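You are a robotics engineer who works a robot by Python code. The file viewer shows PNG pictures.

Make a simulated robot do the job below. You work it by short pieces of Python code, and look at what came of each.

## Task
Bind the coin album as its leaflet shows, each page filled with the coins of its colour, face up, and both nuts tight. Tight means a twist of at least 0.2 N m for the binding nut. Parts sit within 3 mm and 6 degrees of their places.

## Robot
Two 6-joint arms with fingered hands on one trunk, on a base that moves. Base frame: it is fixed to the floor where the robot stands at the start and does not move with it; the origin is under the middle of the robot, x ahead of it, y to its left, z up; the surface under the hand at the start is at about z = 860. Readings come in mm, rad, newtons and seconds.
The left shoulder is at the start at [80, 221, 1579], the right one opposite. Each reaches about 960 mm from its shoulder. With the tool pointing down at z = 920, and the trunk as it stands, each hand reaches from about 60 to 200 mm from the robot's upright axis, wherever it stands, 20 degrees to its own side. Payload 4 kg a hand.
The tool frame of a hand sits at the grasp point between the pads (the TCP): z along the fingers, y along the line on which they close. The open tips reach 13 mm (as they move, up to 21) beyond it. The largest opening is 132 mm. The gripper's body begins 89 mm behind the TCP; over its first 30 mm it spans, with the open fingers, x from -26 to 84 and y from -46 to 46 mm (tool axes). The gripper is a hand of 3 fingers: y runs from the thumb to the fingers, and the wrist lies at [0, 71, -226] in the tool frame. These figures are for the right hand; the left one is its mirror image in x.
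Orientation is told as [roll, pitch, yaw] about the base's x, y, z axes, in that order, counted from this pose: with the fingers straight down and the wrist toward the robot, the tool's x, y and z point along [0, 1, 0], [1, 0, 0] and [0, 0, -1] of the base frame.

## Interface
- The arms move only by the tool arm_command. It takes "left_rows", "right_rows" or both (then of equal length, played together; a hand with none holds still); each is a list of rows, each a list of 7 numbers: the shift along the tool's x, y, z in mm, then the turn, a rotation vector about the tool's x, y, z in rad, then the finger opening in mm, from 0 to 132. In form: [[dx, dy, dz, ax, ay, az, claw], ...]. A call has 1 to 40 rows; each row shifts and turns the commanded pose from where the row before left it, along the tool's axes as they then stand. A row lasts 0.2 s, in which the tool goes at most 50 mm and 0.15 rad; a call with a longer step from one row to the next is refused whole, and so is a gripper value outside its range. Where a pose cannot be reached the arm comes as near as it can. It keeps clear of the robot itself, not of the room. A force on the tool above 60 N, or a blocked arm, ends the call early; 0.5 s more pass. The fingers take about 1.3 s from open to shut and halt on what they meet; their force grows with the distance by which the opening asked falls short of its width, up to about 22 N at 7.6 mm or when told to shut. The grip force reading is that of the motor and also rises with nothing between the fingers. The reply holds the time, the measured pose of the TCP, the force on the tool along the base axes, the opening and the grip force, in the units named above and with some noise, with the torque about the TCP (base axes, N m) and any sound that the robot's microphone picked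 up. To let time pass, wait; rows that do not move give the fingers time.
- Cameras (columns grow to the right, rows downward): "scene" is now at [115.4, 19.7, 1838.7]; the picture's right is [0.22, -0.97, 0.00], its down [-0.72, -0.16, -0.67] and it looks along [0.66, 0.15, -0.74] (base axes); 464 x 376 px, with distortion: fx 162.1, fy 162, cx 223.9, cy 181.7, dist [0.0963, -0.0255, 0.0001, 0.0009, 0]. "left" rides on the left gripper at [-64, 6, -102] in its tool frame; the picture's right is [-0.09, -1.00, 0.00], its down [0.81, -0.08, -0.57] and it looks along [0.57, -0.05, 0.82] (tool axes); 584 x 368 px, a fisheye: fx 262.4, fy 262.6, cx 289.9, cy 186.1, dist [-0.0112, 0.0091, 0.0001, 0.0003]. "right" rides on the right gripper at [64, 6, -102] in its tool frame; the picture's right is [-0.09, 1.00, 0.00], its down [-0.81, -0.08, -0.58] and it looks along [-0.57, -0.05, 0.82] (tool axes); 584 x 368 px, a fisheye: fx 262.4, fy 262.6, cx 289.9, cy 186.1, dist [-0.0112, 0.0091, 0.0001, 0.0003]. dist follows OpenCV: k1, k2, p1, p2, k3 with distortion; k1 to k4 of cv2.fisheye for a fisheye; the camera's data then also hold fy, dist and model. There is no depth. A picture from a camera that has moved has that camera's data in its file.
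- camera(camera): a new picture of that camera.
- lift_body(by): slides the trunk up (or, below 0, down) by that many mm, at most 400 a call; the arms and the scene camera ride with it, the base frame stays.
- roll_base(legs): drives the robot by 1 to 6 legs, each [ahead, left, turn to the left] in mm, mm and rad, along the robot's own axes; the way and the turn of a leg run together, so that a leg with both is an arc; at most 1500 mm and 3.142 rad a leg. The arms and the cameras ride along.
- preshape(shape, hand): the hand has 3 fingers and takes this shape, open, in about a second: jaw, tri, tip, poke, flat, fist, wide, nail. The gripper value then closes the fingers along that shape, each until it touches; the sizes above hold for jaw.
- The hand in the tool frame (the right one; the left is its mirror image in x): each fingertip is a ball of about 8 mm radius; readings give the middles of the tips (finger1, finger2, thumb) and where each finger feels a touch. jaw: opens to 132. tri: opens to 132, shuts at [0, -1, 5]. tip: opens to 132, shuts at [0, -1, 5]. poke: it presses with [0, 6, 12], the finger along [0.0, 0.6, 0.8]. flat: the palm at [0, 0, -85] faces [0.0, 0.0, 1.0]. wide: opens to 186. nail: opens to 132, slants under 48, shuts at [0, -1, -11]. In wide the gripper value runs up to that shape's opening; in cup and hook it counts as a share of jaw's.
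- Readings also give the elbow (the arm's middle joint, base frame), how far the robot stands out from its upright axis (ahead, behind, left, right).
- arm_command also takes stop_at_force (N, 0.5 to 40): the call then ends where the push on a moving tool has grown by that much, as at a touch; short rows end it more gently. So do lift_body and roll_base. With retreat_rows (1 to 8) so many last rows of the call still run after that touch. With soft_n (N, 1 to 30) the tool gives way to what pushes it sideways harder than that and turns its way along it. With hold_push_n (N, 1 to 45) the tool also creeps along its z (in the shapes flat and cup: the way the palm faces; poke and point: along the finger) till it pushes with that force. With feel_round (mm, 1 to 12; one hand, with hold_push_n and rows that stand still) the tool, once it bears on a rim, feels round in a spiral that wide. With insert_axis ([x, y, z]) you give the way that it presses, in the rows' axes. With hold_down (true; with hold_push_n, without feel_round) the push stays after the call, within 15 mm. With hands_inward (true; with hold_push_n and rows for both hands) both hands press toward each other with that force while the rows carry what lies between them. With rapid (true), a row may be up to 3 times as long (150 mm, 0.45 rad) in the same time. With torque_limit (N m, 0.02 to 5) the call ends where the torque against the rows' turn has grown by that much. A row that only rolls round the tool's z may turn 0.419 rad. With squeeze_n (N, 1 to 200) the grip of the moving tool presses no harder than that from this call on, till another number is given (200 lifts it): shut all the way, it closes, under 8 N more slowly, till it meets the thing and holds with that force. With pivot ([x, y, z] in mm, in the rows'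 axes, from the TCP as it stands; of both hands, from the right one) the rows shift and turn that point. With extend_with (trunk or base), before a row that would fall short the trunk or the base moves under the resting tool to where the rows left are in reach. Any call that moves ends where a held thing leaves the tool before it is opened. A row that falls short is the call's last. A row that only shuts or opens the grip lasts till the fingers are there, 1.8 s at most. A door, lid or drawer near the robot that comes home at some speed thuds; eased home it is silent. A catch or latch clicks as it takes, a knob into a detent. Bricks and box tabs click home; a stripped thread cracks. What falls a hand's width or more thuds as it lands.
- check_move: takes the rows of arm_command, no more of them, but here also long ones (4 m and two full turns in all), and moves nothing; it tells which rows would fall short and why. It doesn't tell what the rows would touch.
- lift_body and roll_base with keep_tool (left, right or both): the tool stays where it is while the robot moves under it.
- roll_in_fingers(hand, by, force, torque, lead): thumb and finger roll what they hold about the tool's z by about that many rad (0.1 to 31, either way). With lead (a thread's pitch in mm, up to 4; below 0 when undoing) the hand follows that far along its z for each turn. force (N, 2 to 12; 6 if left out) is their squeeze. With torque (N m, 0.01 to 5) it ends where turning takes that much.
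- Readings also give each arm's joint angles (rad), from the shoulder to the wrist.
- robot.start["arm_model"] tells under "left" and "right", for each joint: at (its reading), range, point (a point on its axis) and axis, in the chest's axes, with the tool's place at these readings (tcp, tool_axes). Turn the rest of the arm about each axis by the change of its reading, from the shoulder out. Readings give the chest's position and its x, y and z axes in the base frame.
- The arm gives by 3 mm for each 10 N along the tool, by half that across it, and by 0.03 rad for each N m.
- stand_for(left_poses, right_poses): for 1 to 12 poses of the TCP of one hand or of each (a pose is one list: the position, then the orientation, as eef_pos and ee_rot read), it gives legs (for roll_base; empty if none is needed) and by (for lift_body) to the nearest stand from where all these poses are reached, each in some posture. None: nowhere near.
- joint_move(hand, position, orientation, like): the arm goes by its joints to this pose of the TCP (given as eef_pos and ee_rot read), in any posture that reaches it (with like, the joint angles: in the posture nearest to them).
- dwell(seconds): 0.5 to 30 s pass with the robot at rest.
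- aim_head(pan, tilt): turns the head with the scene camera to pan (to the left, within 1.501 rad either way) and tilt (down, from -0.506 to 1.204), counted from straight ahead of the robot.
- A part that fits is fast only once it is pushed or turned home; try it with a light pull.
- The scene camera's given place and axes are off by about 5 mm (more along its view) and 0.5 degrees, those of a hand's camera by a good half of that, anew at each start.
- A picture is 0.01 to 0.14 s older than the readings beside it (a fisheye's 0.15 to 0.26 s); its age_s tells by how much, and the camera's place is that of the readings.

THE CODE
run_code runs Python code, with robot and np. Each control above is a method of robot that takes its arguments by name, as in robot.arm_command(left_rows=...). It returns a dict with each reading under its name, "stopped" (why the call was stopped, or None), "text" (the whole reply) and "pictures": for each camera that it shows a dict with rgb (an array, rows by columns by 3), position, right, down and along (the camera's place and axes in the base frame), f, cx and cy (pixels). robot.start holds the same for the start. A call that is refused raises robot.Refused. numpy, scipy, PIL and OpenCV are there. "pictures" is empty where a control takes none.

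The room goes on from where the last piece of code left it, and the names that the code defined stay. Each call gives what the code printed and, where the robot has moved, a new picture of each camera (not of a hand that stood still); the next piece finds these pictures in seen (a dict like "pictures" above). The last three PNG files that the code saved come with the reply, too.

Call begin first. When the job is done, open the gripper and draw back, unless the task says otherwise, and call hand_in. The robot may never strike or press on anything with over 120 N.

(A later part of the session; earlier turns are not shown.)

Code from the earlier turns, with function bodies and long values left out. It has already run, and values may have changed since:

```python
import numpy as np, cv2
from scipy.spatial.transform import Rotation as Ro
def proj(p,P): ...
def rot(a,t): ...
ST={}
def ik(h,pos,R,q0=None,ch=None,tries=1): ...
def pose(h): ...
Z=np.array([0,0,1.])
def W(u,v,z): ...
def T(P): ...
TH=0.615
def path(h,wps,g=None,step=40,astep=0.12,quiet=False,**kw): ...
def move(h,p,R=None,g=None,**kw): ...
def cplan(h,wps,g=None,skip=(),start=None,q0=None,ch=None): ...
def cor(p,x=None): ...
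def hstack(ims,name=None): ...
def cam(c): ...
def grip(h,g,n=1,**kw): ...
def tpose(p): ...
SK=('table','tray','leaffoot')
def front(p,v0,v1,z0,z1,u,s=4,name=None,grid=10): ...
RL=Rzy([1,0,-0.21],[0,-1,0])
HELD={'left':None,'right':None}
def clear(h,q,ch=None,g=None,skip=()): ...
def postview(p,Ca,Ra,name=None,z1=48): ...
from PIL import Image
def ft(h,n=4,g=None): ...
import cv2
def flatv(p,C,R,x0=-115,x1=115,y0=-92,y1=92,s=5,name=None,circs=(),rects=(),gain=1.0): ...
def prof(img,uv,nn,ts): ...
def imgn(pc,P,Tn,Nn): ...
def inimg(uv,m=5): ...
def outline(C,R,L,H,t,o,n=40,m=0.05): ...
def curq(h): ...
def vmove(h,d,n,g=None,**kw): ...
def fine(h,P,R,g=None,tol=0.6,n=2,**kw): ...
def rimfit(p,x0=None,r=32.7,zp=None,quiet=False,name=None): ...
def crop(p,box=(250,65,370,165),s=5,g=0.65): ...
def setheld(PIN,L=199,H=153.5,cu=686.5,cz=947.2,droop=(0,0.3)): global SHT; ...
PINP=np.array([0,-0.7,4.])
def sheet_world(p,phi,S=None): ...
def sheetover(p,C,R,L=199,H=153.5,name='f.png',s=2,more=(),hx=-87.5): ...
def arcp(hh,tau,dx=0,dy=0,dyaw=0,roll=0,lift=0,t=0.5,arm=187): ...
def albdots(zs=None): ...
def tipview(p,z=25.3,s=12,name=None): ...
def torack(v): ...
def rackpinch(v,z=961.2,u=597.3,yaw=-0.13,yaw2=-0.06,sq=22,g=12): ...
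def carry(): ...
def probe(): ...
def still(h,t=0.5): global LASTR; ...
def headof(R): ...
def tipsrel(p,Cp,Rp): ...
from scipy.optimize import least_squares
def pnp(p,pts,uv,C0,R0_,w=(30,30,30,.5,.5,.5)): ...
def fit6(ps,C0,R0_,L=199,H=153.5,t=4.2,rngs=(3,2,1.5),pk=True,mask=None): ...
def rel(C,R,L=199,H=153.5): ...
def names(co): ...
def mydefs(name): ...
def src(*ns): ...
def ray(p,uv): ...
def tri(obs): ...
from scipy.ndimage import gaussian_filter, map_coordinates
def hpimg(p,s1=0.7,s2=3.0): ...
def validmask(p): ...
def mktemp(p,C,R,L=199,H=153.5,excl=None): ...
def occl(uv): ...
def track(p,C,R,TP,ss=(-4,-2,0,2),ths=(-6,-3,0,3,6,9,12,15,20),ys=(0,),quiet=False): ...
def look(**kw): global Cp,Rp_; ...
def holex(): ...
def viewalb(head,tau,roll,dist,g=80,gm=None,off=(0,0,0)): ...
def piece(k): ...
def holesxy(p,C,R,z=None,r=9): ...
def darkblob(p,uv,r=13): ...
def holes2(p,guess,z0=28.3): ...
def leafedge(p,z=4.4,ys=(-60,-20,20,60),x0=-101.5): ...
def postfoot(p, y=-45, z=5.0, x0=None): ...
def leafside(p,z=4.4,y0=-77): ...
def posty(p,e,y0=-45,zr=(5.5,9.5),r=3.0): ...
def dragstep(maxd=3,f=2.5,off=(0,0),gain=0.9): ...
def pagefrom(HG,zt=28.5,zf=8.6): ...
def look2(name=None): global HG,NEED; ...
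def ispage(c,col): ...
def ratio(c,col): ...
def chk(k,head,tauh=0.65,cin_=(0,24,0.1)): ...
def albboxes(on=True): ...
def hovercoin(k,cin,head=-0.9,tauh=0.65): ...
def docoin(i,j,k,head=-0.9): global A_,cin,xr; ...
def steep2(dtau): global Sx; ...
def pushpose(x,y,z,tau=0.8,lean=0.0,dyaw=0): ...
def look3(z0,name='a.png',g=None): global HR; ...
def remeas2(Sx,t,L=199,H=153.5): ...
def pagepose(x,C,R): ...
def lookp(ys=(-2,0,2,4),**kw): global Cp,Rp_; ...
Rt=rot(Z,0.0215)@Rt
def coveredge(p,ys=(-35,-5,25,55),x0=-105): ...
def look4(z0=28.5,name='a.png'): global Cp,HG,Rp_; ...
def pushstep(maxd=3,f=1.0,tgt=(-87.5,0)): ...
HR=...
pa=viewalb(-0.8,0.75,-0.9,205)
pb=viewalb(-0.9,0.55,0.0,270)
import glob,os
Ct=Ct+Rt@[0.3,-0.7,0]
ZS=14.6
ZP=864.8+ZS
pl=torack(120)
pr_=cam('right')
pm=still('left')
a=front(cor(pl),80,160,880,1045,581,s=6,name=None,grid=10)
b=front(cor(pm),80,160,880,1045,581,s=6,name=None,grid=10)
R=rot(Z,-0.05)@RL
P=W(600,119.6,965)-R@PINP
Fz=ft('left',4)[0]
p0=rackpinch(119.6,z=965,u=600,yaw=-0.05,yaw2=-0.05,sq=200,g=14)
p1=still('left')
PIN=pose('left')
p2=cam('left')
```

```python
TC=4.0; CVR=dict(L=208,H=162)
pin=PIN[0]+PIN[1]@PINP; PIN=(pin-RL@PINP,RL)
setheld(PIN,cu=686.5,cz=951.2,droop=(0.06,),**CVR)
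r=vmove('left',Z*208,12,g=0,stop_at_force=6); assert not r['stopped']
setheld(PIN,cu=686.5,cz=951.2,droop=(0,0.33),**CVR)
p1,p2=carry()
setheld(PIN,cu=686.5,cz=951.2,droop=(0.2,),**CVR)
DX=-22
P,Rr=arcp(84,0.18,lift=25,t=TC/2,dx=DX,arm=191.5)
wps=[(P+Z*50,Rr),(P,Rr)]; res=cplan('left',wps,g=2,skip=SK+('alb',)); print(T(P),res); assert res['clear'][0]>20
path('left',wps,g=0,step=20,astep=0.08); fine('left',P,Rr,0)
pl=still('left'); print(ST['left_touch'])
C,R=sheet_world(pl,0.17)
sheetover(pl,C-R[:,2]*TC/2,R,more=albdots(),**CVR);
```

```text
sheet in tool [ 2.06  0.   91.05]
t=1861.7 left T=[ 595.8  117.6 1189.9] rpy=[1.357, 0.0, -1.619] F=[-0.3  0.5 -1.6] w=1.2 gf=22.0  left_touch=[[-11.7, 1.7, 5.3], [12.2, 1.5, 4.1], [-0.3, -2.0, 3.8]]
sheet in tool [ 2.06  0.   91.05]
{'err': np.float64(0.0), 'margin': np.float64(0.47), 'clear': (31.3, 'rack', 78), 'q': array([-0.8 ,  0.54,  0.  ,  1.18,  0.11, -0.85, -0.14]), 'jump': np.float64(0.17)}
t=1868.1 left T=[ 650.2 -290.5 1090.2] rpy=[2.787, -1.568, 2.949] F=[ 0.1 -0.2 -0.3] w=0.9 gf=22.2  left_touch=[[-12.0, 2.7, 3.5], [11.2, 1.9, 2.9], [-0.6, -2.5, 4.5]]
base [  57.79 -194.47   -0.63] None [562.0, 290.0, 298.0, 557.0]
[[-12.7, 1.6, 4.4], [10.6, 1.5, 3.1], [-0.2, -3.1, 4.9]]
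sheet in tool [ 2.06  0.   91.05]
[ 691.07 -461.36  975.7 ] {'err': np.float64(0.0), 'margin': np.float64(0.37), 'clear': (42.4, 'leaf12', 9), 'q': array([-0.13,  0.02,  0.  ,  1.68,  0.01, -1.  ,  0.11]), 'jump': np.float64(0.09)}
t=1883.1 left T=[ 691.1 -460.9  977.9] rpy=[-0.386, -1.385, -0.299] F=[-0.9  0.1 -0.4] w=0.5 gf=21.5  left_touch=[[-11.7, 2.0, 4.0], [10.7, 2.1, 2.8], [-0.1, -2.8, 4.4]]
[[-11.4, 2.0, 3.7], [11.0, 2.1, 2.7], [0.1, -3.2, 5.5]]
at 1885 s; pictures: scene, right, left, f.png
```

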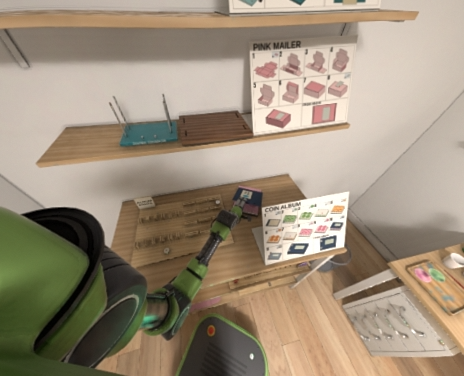

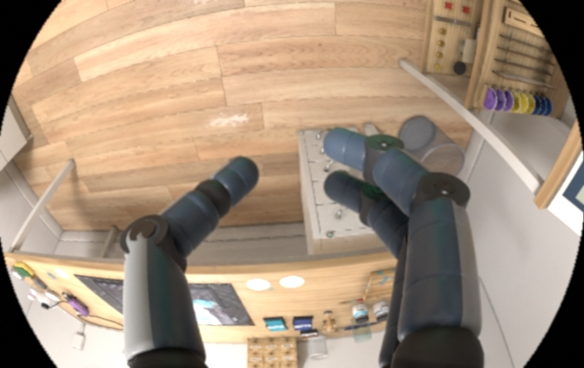

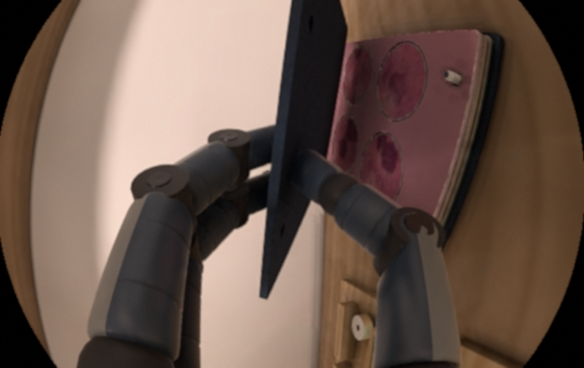

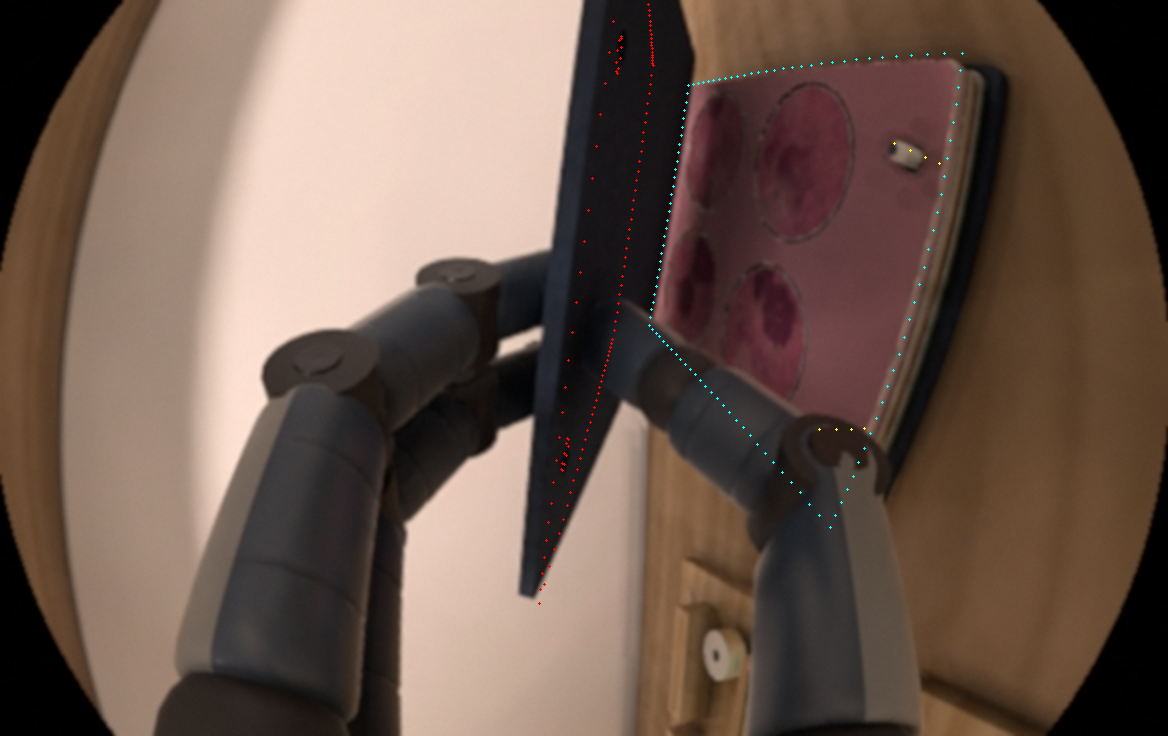

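```python
C,R=sheet_world(pl,0.3); C=C+R[:,2]*TC/2
hs=[darkblob(pl,np.array([282.5,230]),r=5),darkblob(pl,np.array([310.5,22]),r=7)]; print(hs)
def fitcover(p,C0,R0_,holes=None,under=True,far_on=None,rngs=(5,3,2),name='f.png',prior=(4,4,1.5,5,8,4),L=208,H=162,t=TC,pv=None):
    pc=cor(p); o=np.array(pc['position']); tp,tR=tpose(p); pin=tp+tR@PINP if pv is None else pv; x=np.zeros(6)
    def CR(x): M=R0_@Ro.from_rotvec(x[3:]*1e-2).as_matrix()@R0_.T; return pin+M@(C0-pin)+R0_@x[:3],M@R0_
    def sil(C,R):
        above=(o-C)@R[:,2]>-t/2; P,Tn,Nn,sid=outline(C,R,L,H,0,o,n=36,m=0.04); face=((o-P)*Nn).sum(1)>0
        return P-R[:,2]*t*(face if above else ~face)[:,None],Tn,Nn,sid
    for rng in (0,)+tuple(rngs):
        C,R=CR(x); P,Tn,Nn,sid=sil(C,R)
        if rng:
            uv,n=imgn(pc,P,Tn,Nn); ts=np.arange(-rng-3,rng+3.01,0.25); pr=prof(pc['rgb'],uv,n,ts); f=pr[...,0]; d=np.gradient(gaussian_filter(f,(0,1.5)),axis=1)
            j=d[:,12:-12].argmax(1)+12; ii=np.arange(len(j)); a,b=pr[ii,j-12],pr[ii,j+12]
            ok=inimg(uv,6)&(j>12)&(j<len(ts)-13)&(b[:,0]>a[:,0]+30)&(b[:,0]>b[:,2]+8)&(a[:,2]>a[:,0]-3); uv=uv+n*ts[j][:,None]
        def res(x):
            C,R=CR(x); out=[x/np.array(prior)]
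            if rng: out.append(((proj(pc,sil(C,R)[0])-uv)*n).sum(1)[ok]/1.0)
            for y,h in zip((45,-45),holes or ()):
                if h is not None: out.append((proj(pc,(C+R@[-87.5,y,-t*under])[None])[0]-h)/0.4)
            if far_on is not None: out.append([((C+R@[L/2,y,-t]-Ct)[2]-far_on)/0.7 for y in (-70,70)])
            return np.concatenate(out)
        s=least_squares(res,x,loss='soft_l1'); x=s.x
    C,R=CR(x); print('cover fit',x,[int((ok&(sid==i)).sum()) for i in range(4)],round(np.sqrt(np.mean(s.fun**2)),2))
    print('  holes',*[np.round(Rt.T@(C+R@[-87.5,y,-t]-Ct),1) for y in (45,-45)],'far',np.round(Rt.T@(C+R@[L/2,0,-t]-Ct),1),'rpy',np.round(Ro.from_matrix(Rt.T@R).as_euler('xyz'),3).tolist(),'pinch',np.round(R.T@(pin-C),1))
    if name:
        im=sheetover(p,C-R[:,2]*t*under,R,L,H,name=None,more=albdots())
        for u_,v_ in uv[ok]: cv2.circle(im,(int(u_*2+1),int(v_*2+1)),1,(0,255,0),-1)
        Image.fromarray(im).save(name)
    return C,R
C,R=fitcover(pl,C,R,hs)
tp,tR=tpose(pl); Sx=(tR.T@(C-tp),tR.T@R); print(Sx)
```

```text
[array([281.99, 229.87]), array([310.69,  22.26])]
cover fit [-4.09 -0.7  -1.51 -1.56 -2.28 -3.63] [4, 23, 17, 9] 0.46
  holes [-100.5   44.9  109.5] [-103.7  -45.   110.5] far [69.7 -7.1 25.8] rpy [-0.013, 0.455, -0.041] pinch [-81.5  16.7  -1.3]
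(array([ -2.58, -22.01,  84.41]), array([[ 0.17,  0.99,  0.01],
       [-0.27,  0.04,  0.96],
       [ 0.95, -0.17,  0.27]]))
at 1885 s; pictures: f.png
```

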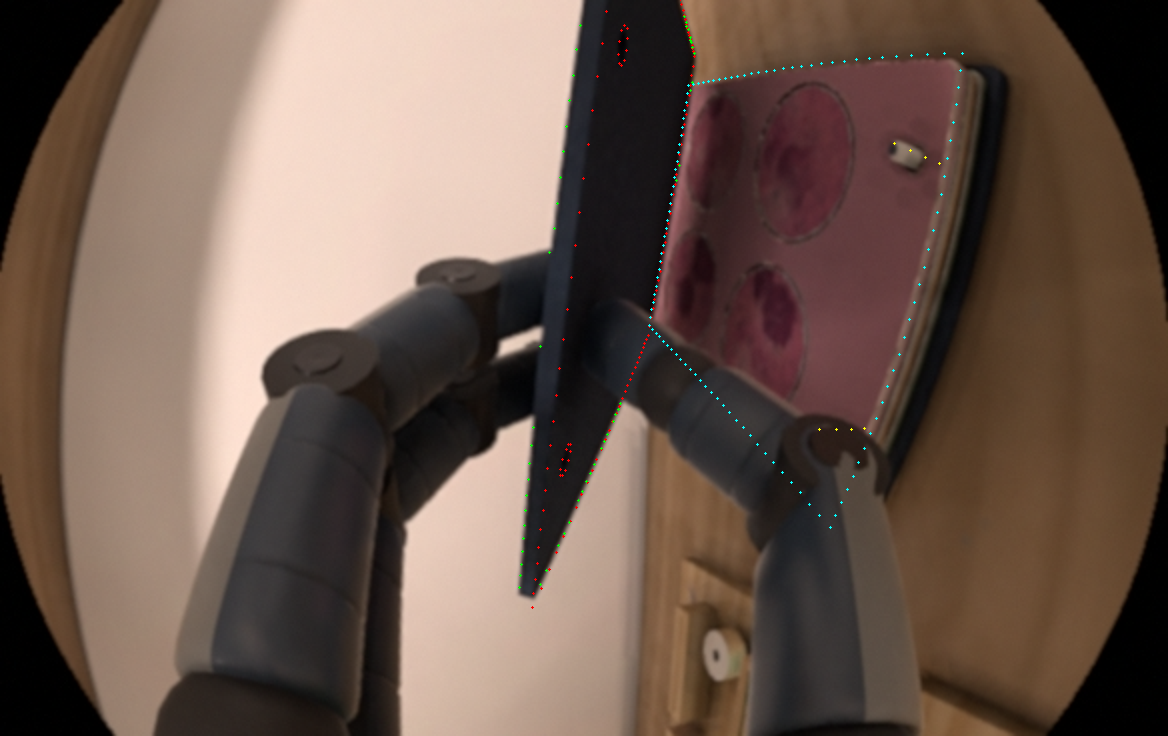

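```python
M=rot([1,0,0],-0.275); SHT=(PINP+M@(Sx[0]-Sx[1][:,2]*TC/2-PINP),M@Sx[1]); print(SHT)
HELD['left']=None; DX=-30
kw=dict(dx=DX,dy=1.5,t=TC/2,arm=191.5)
pit=lambda hh:np.arcsin((hh-ZS)/191.5)
for a in ((100,0.19),(70,.22),(56,.26),(48,.3),(40,.38),(33,.47),(27,.56),(24,.62)):
    P_,R_=arcp(*a,**kw); e,q,m=ik('left',P_,R_,curq('left')); print(a,round(pit(a[0])-a[1],2),round(e,1),round(m,2),clear('left',q,None,12,('alb','post0','post1','leaffoot')),clear('left',q,None,12,('table','alb','post0','post1')))
P,Rr=arcp(100,0.19,lift=8,**kw); move('left',P,Rr,g=0,step=4,astep=0.02,quiet=True); fine('left',P,Rr,0,n=1)
pl=still('left'); tp,tR=tpose(pl); C,R=tp+tR@Sx[0],tR@Sx[1]
hs=[darkblob(pl,proj(cor(pl),(C+R@[-87.5,y,-TC])[None])[0],r=r_) for y,r_ in ((45,5),(-45,7))]
C,R=fitcover(pl,C,R,hs)
```

```text
(array([-2.6 , -1.38, 87.18]), array([[ 0.17,  0.99,  0.01],
       [-0.  , -0.01,  1.  ],
       [ 0.99, -0.17, -0.  ]]))
(100, 0.19) 0.27 0.0 0.92 (55.6, 'hold02', 19) (55.6, 'hold02', 19)
(70, 0.22) 0.07 0.0 0.96 (32.0, 'hold02', 19) (32.0, 'hold02', 19)
(56, 0.26) -0.04 0.0 0.98 (21.5, 'table', 8) (25.0, 'hold02', 19)
(48, 0.3) -0.12 0.0 0.98 (16.2, 'table', 8) (23.1, 'hold02', 19)
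(40, 0.38) -0.25 0.0 0.88 (13.6, 'table', 8) (23.8, 'hold02', 18)
(33, 0.47) -0.37 0.0 0.77 (12.7, 'table', 8) (26.1, 'hold02', 18)
(27, 0.56) -0.5 0.0 0.66 (10.8, 'table', 5) (30.0, 'hold02', 18)
(24, 0.62) -0.57 0.0 0.59 (10.0, 'table', 5) (33.5, 'hold02', 18)
cover fit [-0.16 -0.04 -0.07 -0.07  0.09  0.14] [11, 23, 12, 7] 0.44
  holes [-97.2  45.  108.1] [-97.2 -45.  108.2] far [73.7  0.  21.8] rpy [-0.001, 0.468, -0.0] pinch [-81.4  16.7  -1.2]
at 1887 s; pictures: scene, left, f.png
```

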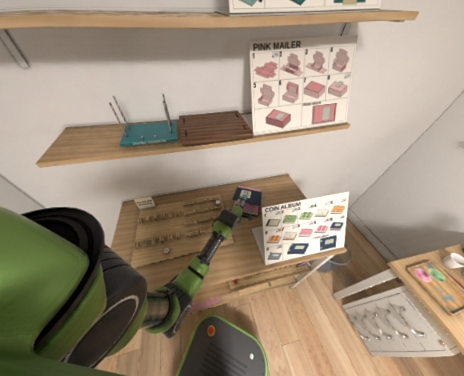

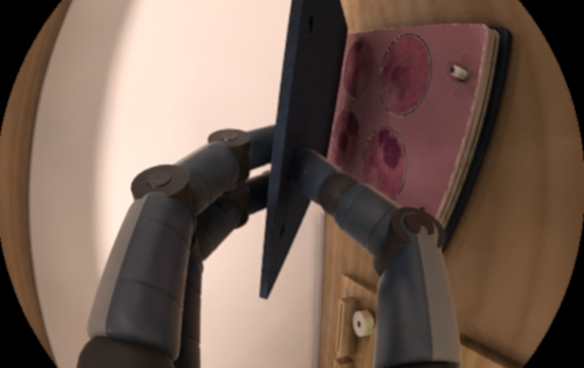

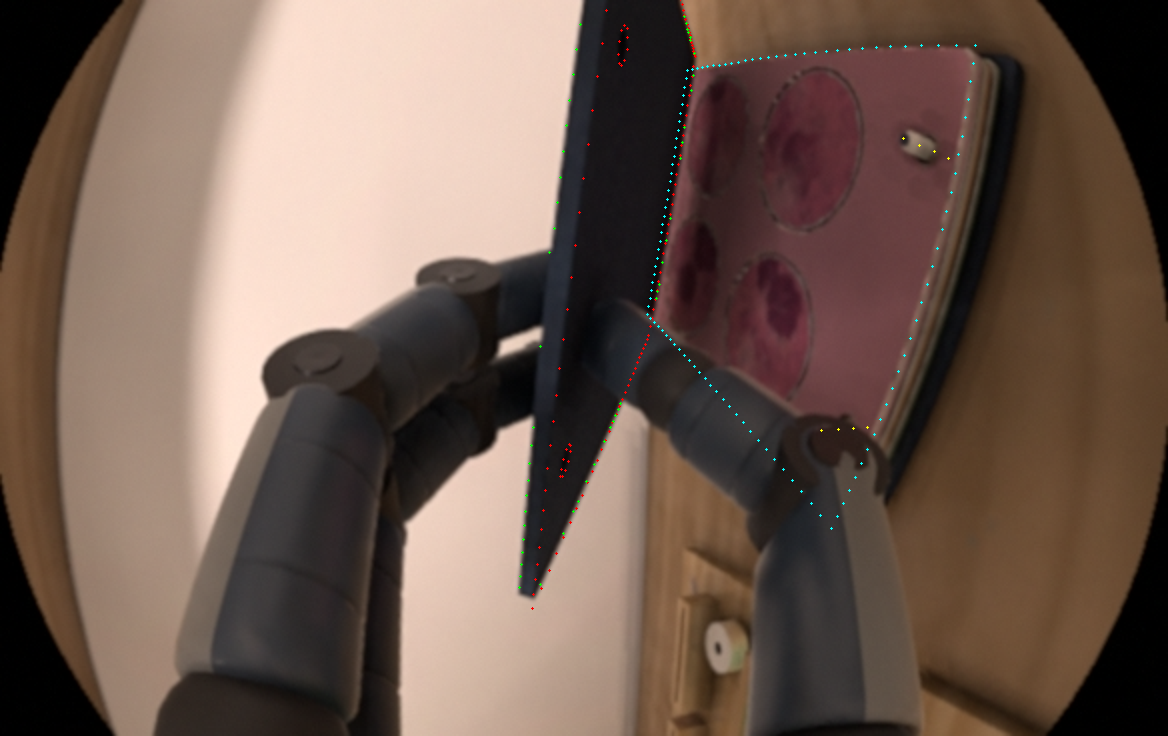

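```python
kw['dy']=2.0
wps=[arcp(100,0.19,lift=0,**kw),arcp(85,0.2,**kw),arcp(70,.22,**kw),arcp(60,.24,**kw),arcp(52,.27,**kw)]
r=path('left',wps,g=0,step=5,astep=0.03,stop_at_force=6); print(r['stopped'])
pl=still('left'); print('touch' in LASTR['text'],ST['left_touch'],ST['left_fingertips'])
C,R=sheet_world(pl,pit(52)-0.27); C=C+R[:,2]*TC/2
C,R=fitcover(pl,C,R,None,under=False,far_on=ZS,prior=(2,2,1.5,3,8,3))
```

```text
t=1890.0 left T=[ 680.9 -453.2  916.4] rpy=[-0.091, -1.302, -0.572] F=[ 0.2 -0.8  0. ] w=0.1 gf=21.7  left_touch=[[-11.9, 0.7, 5.4], [11.0, 0.3, 3.6], [-0.2, -4.2, 4.1]]
None
True [[-11.9, 1.0, 5.5], [10.4, -0.4, 3.8], [-0.5, -4.1, 3.7]] [[-12.3, 6.2, 5.4], [12.4, 5.8, 3.4], [-0.4, -9.3, 4.0]]
cover fit [ 0.76 -0.77 -1.04  0.1  -1.16 -0.1 ] [15, 14, 19, 11] 0.28
  holes [-113.1   46.    49.2] [-113.4  -44.    49.4] far [74.9  0.5 13.8] rpy [-0.001, 0.187, -0.003] pinch [-82.3  17.5  -0.2]
at 1891 s; pictures: scene, left, f.png
```

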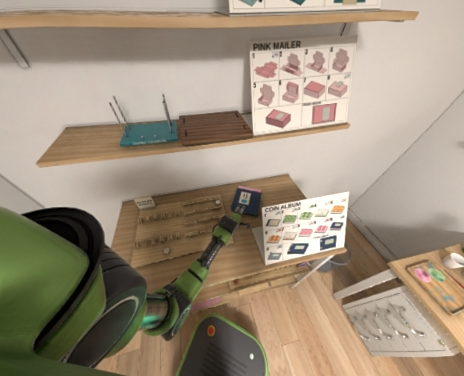

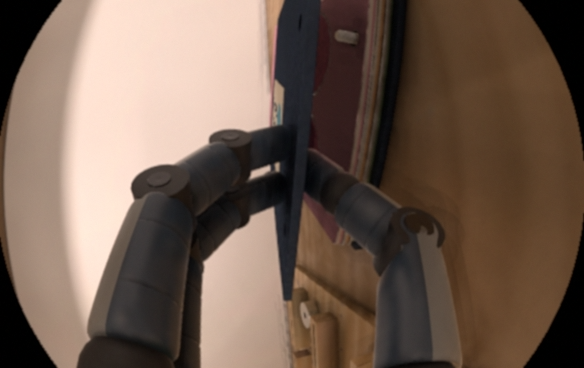

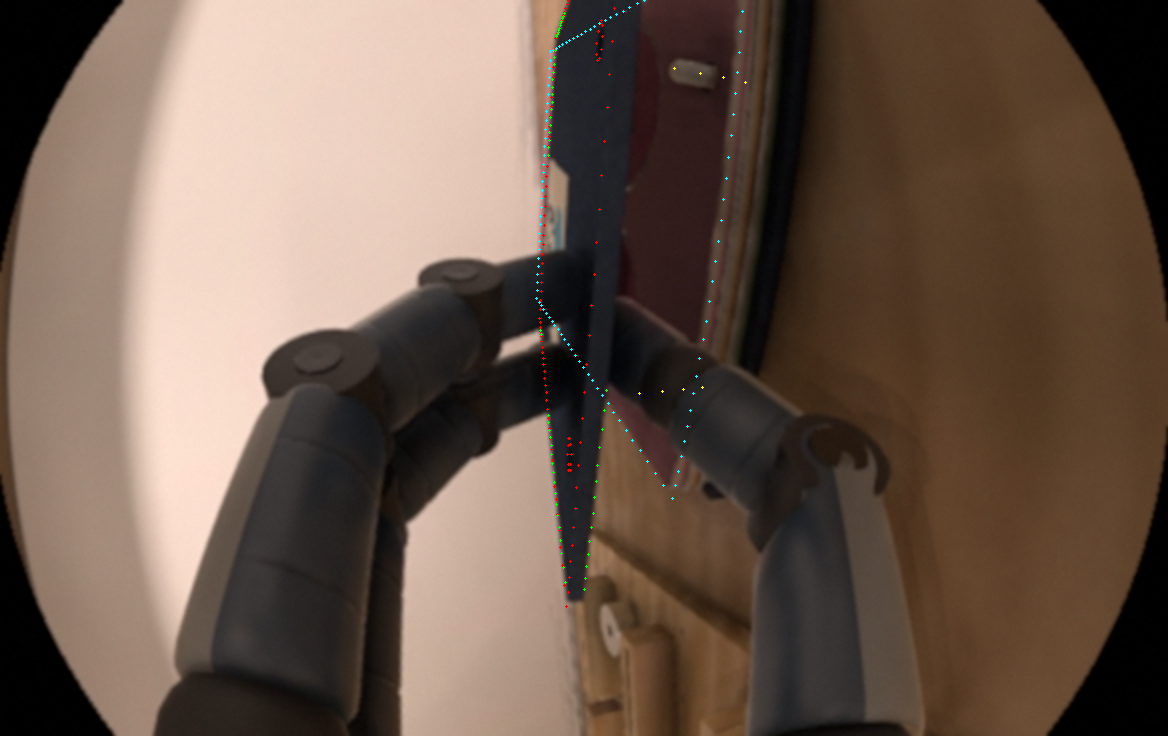

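```python
ex,ey=Rt[:,0],Rt[:,1]
vmove('left',Z*3.5,2,g=13,quiet=True); grip('left',13,1,quiet=True); p0=still('left'); TB=np.array(ST['left_fingertips'][2]); print(ST['left_fingertips'],ST['left_touch'])
p_,R_=pose('left'); B0=p_+R_@TB; print('ball',Rt.T@(B0-Ct)); tau0=np.arcsin(-R_[2,2]); z0=(B0-Ct)[2]
wps=[]
for s in np.linspace(0,1,9)[1:]:
    M=rot(ey,(0.58-tau0)*s); Rn=M@R_; Bn=B0+Z*(15.5-z0)*s-ex*5.4*s; wps.append((Bn-Rn@TB,Rn))
print(cplan('left',wps,g=13,skip=('alb','post0','post1')))
r=path('left',wps,g=13,step=4,astep=0.04,stop_at_force=4); print(r['stopped'])
p1=still('left'); print(ST['left_touch'],LASTR['left_mean force'],'touch' in LASTR['text'])
hstack([p0['rgb'],p1['rgb']],'a.png');
```

```text
[[-12.3, 14.0, 5.1], [12.2, 14.0, 5.5], [-0.1, -15.5, 4.4]] [None, None, [-0.1, -7.6, 2.9]]
ball [-113.11   19.52   40.69]
{'err': np.float64(0.0), 'margin': np.float64(0.65), 'clear': (9.8, 'table', 5), 'q': array([-0.12,  0.13,  0.  ,  1.52,  0.04, -1.36,  0.12]), 'jump': np.float64(0.05)}
t=1895.0 left T=[ 680.8 -452.5  896.9] rpy=[-0.139, -0.995, -0.526] F=[-0.3  0.5  0.2] w=13.1 gf=0.1 
None
[None, None, [-0.1, -7.6, 2.9]] [0.17, -0.3, 0.22] False
at 1896 s; pictures: scene, left, a.png
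```

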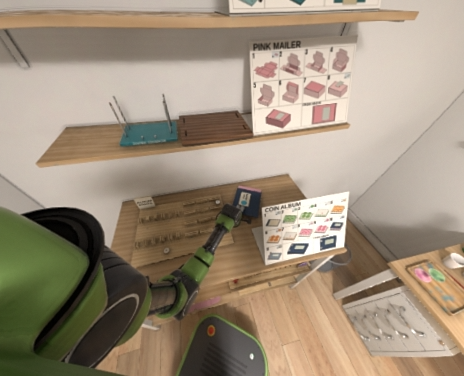

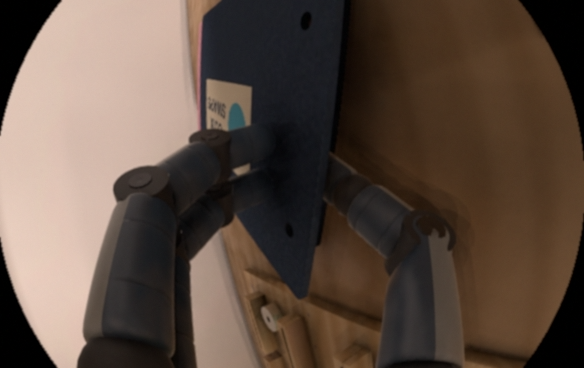

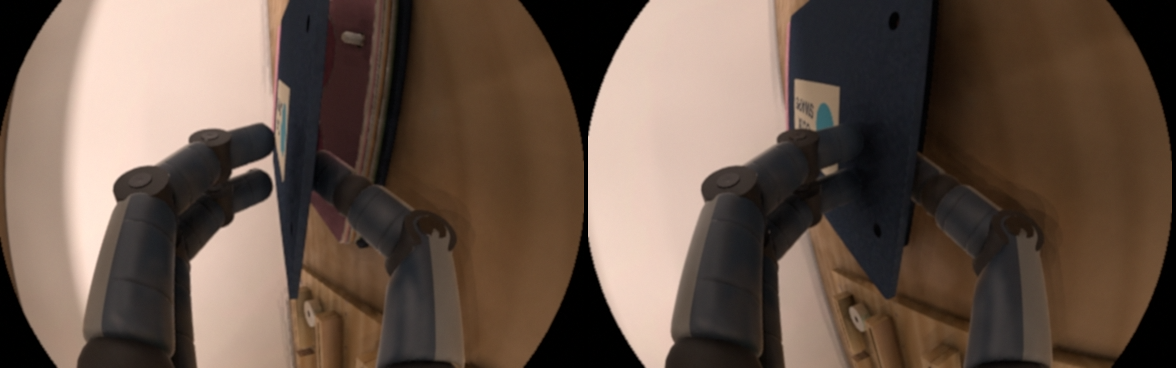

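```python
r=vmove('left',-ex*42+Z*1.0,12,g=13,stop_at_force=3); print(r['stopped'])
vmove('left',-ex*3+Z*40,3,g=13,quiet=True); vmove('left',Z*45,2,g=40,quiet=True)
pa=viewalb(-0.8,0.75,-0.9,220,off=(-8,0,0))
pitch=np.arcsin((25.3-ZS)/160); Rs0=Rt@rot([0,1,0],pitch); Cs0=Ct+Rt@[-87.5,1,25.3+TC]+Rs0@[57,0,0]
hs=[darkblob(pa,proj(cor(pa),(Cs0+Rs0@[-87.5,y,0])[None])[0],r=10) for y in (45,-45)]
Cp,Rp_=fitcover(pa,Cs0,Rs0,hs,under=False,far_on=ZS,rngs=(6,3,2),pv=Cs0,prior=(5,5,1.5,1,1,4))
flatv(pa,Ct+Z*ZS,Rt,-145,115,-100,100,s=4,rects=[(199,153.5)],gain=1.1,name='b.png');
```

```text
t=1898.4 left T=[ 642.5 -434.2  896.7] rpy=[-0.136, -0.994, -0.525] F=[-0.2 -0.3  0. ] w=13.1 gf=0.1 
None
cover fit [ 1.3  -0.83 -0.45 -0.23 -0.08 -0.24] [34, 29, 31, 36] 0.78
  holes [-116.8   45.4   26.6] [-117.   -44.6   26.8] far [74.1 -0.1 14.1] rpy [-0.002, 0.066, -0.002] pinch [-1.3  0.8  0.5]
at 1903 s; pictures: scene, left, f.png, b.png
```

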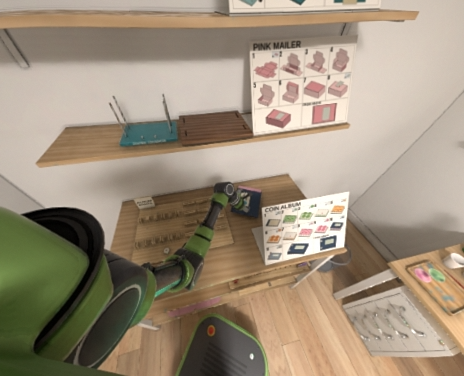

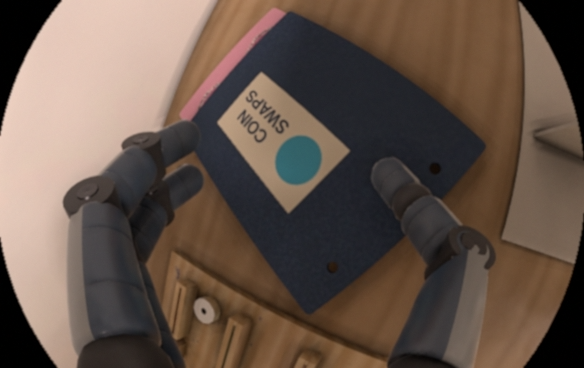

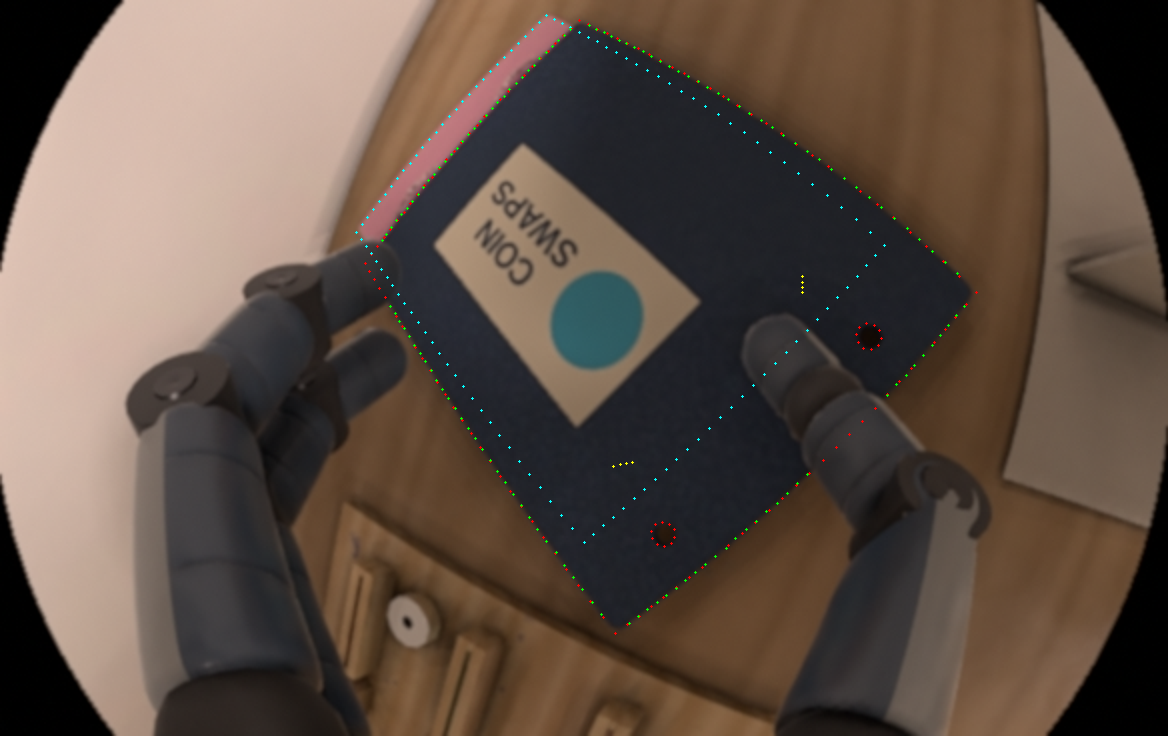

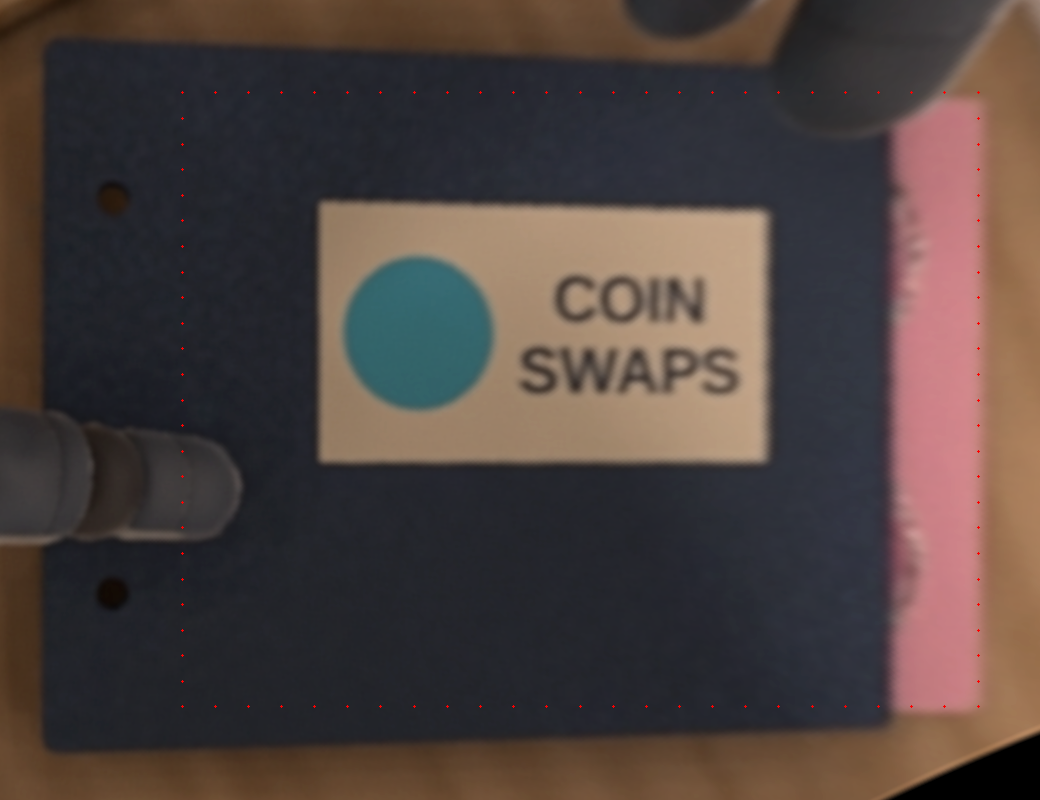

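```python
hd=np.arctan2(Rt[1,0],Rt[0,0])-TH
grip('left',5,2,quiet=True); FB=np.array(ST['left_fingertips'])[:2].mean(0); print(FB)
P,R=pushpose(-133.5-8-8,0,30,0.7,-0.06)
res=cplan('left',[(P+Z*45,R),(P,R),(P+ex*40,R)],g=5,skip=('alb','table','post0','post1')); print(res); assert res['clear'][0]>20
path('left',[(P+Z*45,R)],g=5,quiet=True); move('left',P,R,g=5,step=10,quiet=True,stop_at_force=4); print(fine('left',P,R,5))
F0=ft('left',2)[0]; HR=np.array([-117,-44.6]); p,F=look3(30.7)
r=vmove('left',ex*14-ey*0.2,6,g=5,stop_at_force=2.5,quiet=True); print(r['stopped']); HR=HR+[6,0]; p,F=look3(30.3)
r=vmove('left',ex*7-ey*0.2-Z*0.5,4,g=5,stop_at_force=2.5,quiet=True); print(r['stopped']); HR=HR+[7,0]; p,F=look3(29.9)
r=vmove('left',ex*7-ey*0.2-Z*0.5,4,g=5,stop_at_force=2.5,quiet=True); print(r['stopped']); HR=HR+[7,0]; p,F=look3(29.6)
```

```text
[0.35 9.1  5.15]
{'err': np.float64(0.0), 'margin': np.float64(0.36), 'clear': (19.3, 'leaf9', 9), 'q': array([-0.21,  0.21,  0.  ,  1.47, -0.  , -1.49,  0.36]), 'jump': np.float64(0.12)}
Traceback (most recent call last):
  File "code353", line 4, in <module>
    res=cplan('left',[(P+Z*45,R),(P,R),(P+ex*40,R)],g=5,skip=('alb','table','post0','post1')); print(res); assert res['clear'][0]>20
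                                                                                                                  ^^^^^^^^^^^^^^^^^^
AssertionError
at 1905 s; pictures: scene, left
```

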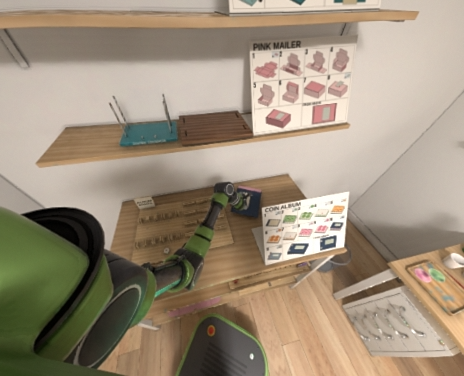

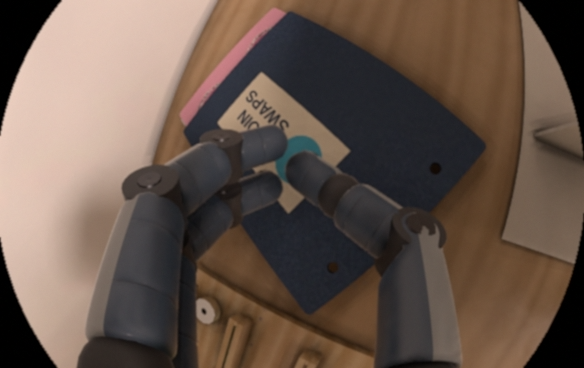

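```python
P,R=pushpose(-133.5-8-6,0,30,0.7,-0.12)
wps=[(P+Z*55+ex*25+ey*15,R),(P+Z*25,R),(P,R)]
res=cplan('left',wps+[(P+ex*40,R)],g=5,skip=('alb','table','post0','post1')); print(res); assert res['clear'][0]>20
path('left',wps[:2],g=5,quiet=True,step=20); move('left',P,R,g=5,step=8,quiet=True,stop_at_force=4); print(fine('left',P,R,5))
F0=ft('left',2)[0]; HR=np.array([-117,-44.6]); p,F=look3(30.7)
r=vmove('left',ex*12-ey*0.2,6,g=5,stop_at_force=2.5,quiet=True); print(r['stopped']); HR=HR+[6,0]; p,F=look3(30.3)
r=vmove('left',ex*7-ey*0.2-Z*0.5,4,g=5,stop_at_force=2.5,quiet=True); print(r['stopped']); HR=HR+[7,0]; p,F=look3(29.9)
r=vmove('left',ex*7-ey*0.2-Z*0.5,4,g=5,stop_at_force=2.5,quiet=True); print(r['stopped']); HR=HR+[7,0]; p,F=look3(29.6)
```

```text
{'err': np.float64(0.0), 'margin': np.float64(0.36), 'clear': (31.8, 'leaf9', 9), 'q': array([-0.19,  0.2 ,  0.  ,  1.47,  0.06, -1.47,  0.34]), 'jump': np.float64(0.11)}
[ 0.68  1.49 -0.57]
holeR [-115.7  -43.9] F [ 0.5 -0.   0. ] tips [[-147.4, -13.8, 32.7], [-146.6, 10.6, 29.0]] [None, None, [-0.1, -7.6, 2.9]]
None
holeR [-112.9  -43.9] F [-0.   0.4 -0.3] tips [[-136.4, -13.8, 32.5], [-135.6, 10.7, 28.7]] [None, [12.8, 14.9, 12.4], None]
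None
holeR [-104.2  -42.7] F [-0.3  0.3 -0.1] tips [[-129.7, -13.0, 33.4], [-128.9, 11.4, 29.7]] [None, [12.1, 16.3, 11.7], None]
None
holeR [-100.1  -43.3] F [-0.4  0.2 -0.2] tips [[-123.8, -13.7, 30.8], [-123.0, 10.7, 27.1]] [None, [12.3, 14.2, 11.5], None]
at 1917 s; pictures: scene, left, a.png
```

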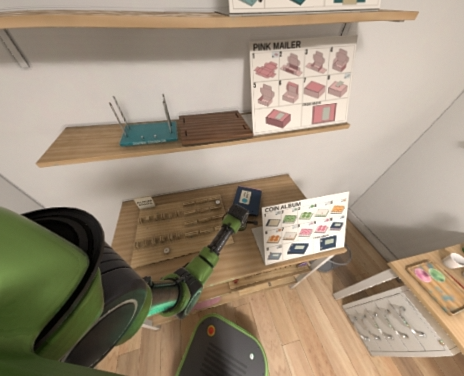

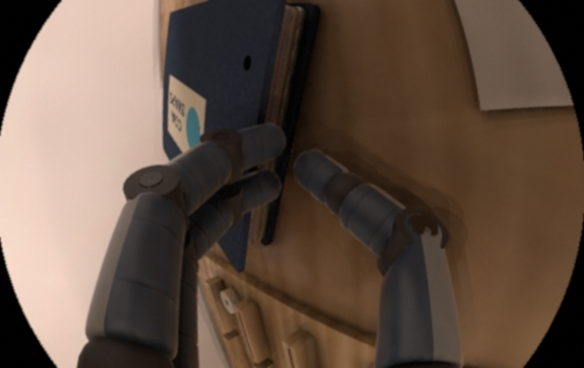

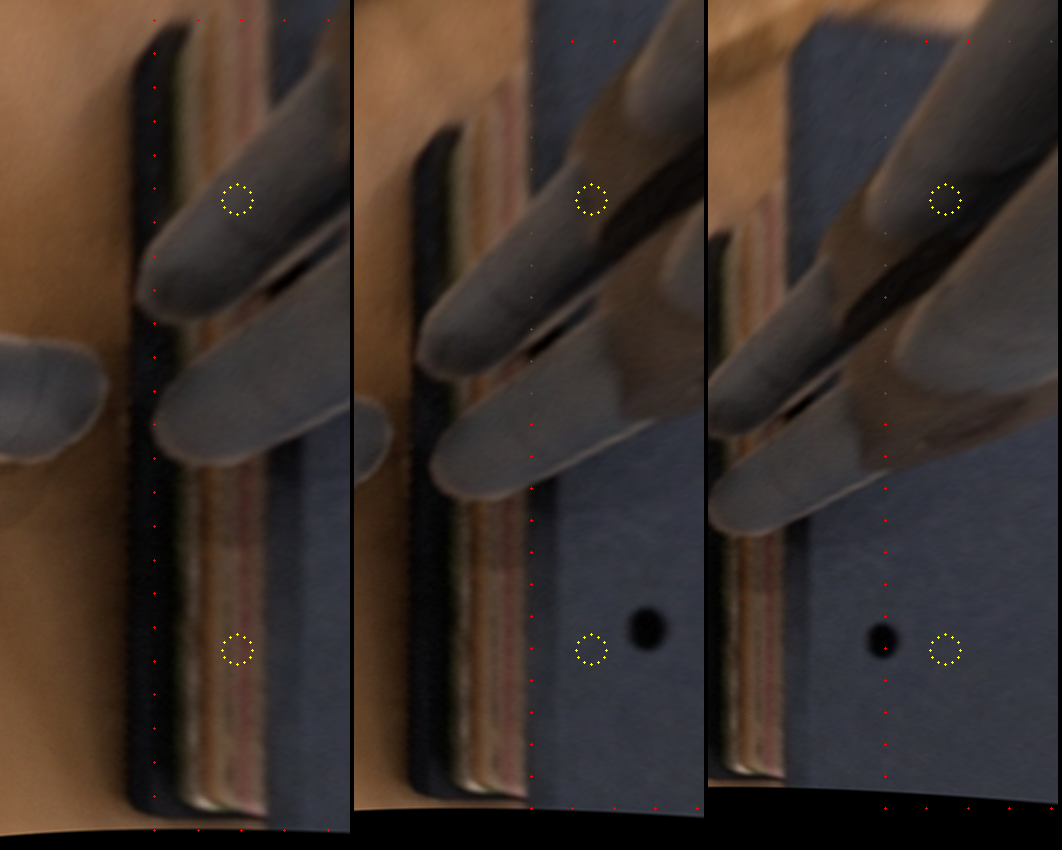

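```python
r=vmove('left',ex*6-ey*1.5-Z*0.3,4,g=5,stop_at_force=2.5,quiet=True); print(r['stopped']); HR=HR+[6,0]; p,F=look3(29.4)
for i in range(7):
    h0=HR.copy(); r=vmove('left',ex*1.5,2,g=5,stop_at_force=2.5,quiet=True); HR=HR+[1.5,0]; p,F=look3(29.3)
    if r['stopped'] or abs(F[0])>1.3 or np.linalg.norm(HR-h0-[1.5,0])>4 or HR[0]>-87.5 or 'touch' not in LASTR['text']: break
```

```text
None
holeR [-91.8 -44.3] F [-0.4  0.2  0. ] tips [[-117.0, -15.9, 32.2], [-116.2, 8.6, 28.5]] [None, [11.9, 15.3, 11.4], None]
holeR [-92.9 -46. ] F [-0.2  0.4  0. ] tips [[-115.4, -17.3, 30.4], [-114.6, 7.1, 26.6]] [None, [11.6, 15.9, 10.6], None]
holeR [-90.2 -46.4] F [-0.4  0.1  0.2] tips [[-114.1, -18.0, 31.0], [-112.9, 5.1, 28.8]] [None, [12.6, 16.5, 11.2], None]
holeR [-89.5 -46.3] F [-0.5  0.1  0.2] tips [[-113.5, -17.6, 31.3], [-113.7, 5.9, 28.0]] [None, [11.3, 15.4, 12.2], None]
at 1923 s; pictures: scene, left, a.png
```

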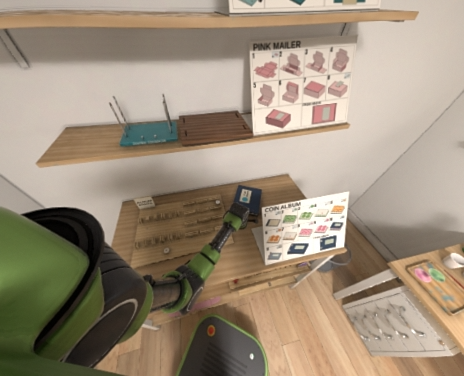

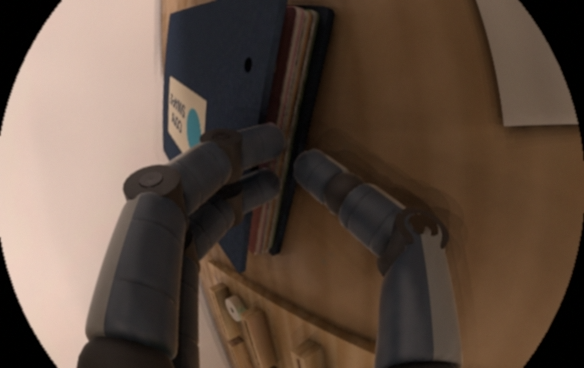

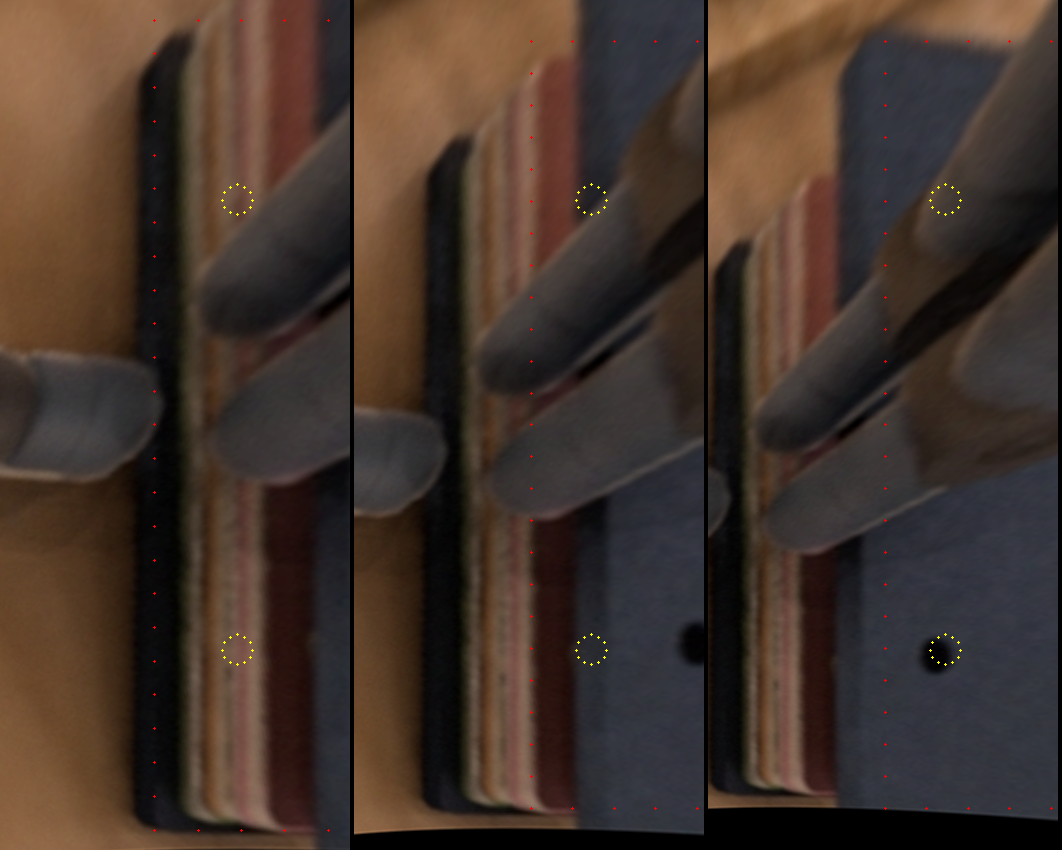

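```python
for i in range(4):
    h0=HR.copy(); r=vmove('left',ex*1.3+ey*0.15,2,g=5,stop_at_force=2.5,quiet=True); HR=HR+[1.3,0]; p,F=look3(29.3)
    if r['stopped'] or abs(F[0])>1.3 or np.linalg.norm(HR-h0-[1.3,0])>4 or HR[0]>-86: break
```

```text
holeR [-93.1 -49.7] F [ 0.1  0.3 -0.2] tips [[-111.8, -16.3, 30.7], [-111.4, 8.3, 28.1]] [None, [11.3, 15.4, 12.2], None]
at 1924 s; pictures: scene, a.png
```

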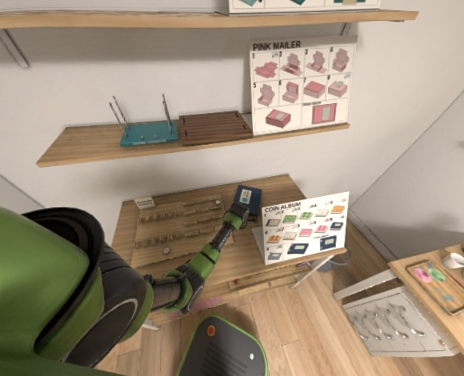

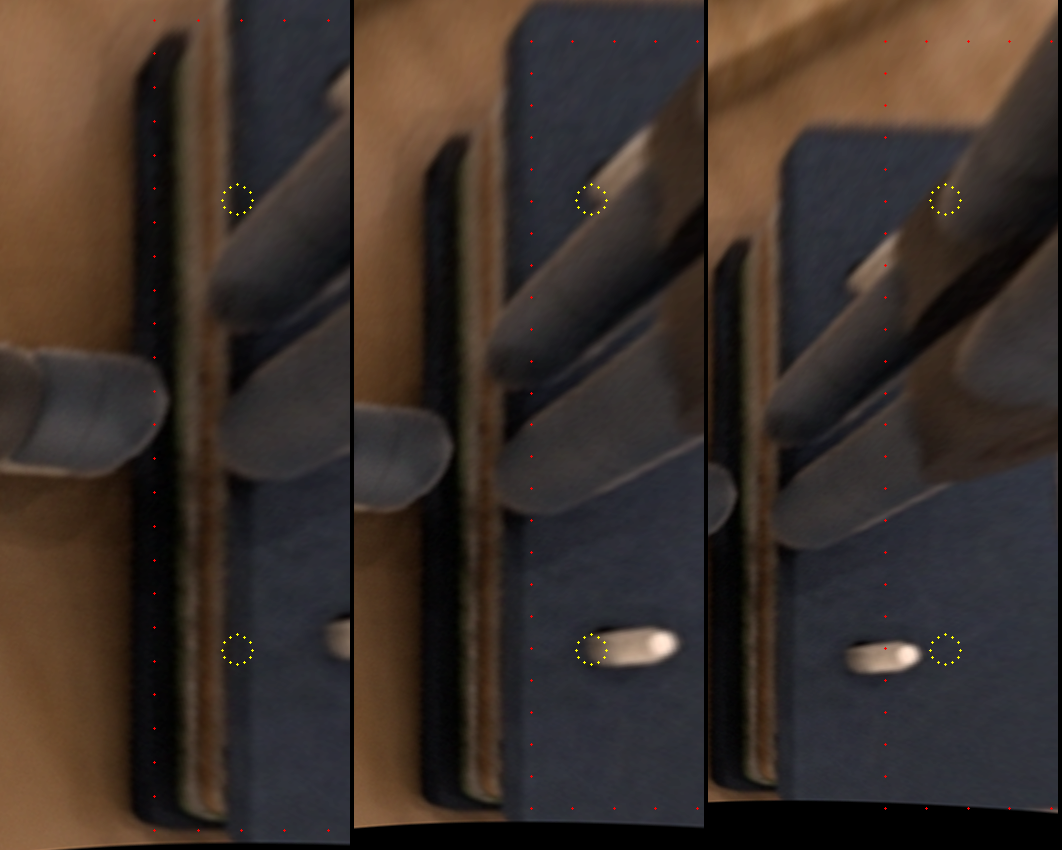

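```python
vmove('left',-ex*10+Z*10,2,g=5,quiet=True); vmove('left',Z*60+ey*15+ex*20,3,g=40,quiet=True)
ZS=18.5; ZP=864.8+ZS; albboxes()
pa=viewalb(-0.8,0.75,-0.9,205)
pb=viewalb(-0.9,0.55,0.0,250)
hstack([flatv(pa,Ct+Z*ZS,Rt,-115,115,-87.5,87.5,s=4,rects=[(208,162)],gain=1.3),tipview(pa)],'f.png'); postview(pb,Ct,Rt,'pv.png',z1=36)
Cp,Rp_=fitcover(pa,Ct+Z*ZS,Rt,None,under=False,rngs=(4,3,2),pv=Ct+Z*ZS,prior=(5,5,2,1,1,4),name=None)
```

```text
cover fit [ 0.09 -0.06 -1.4   0.12  0.08 -0.54] [34, 2, 27, 31] 0.13
  holes [-87.2  45.4  13.2] [-87.7 -44.6  13.1] far [104.1  -0.6  13. ] rpy [0.001, 0.001, -0.005] pinch [-0.1  0.1  1.4]
at 1931 s; pictures: scene, left, f.png, pv.png
```

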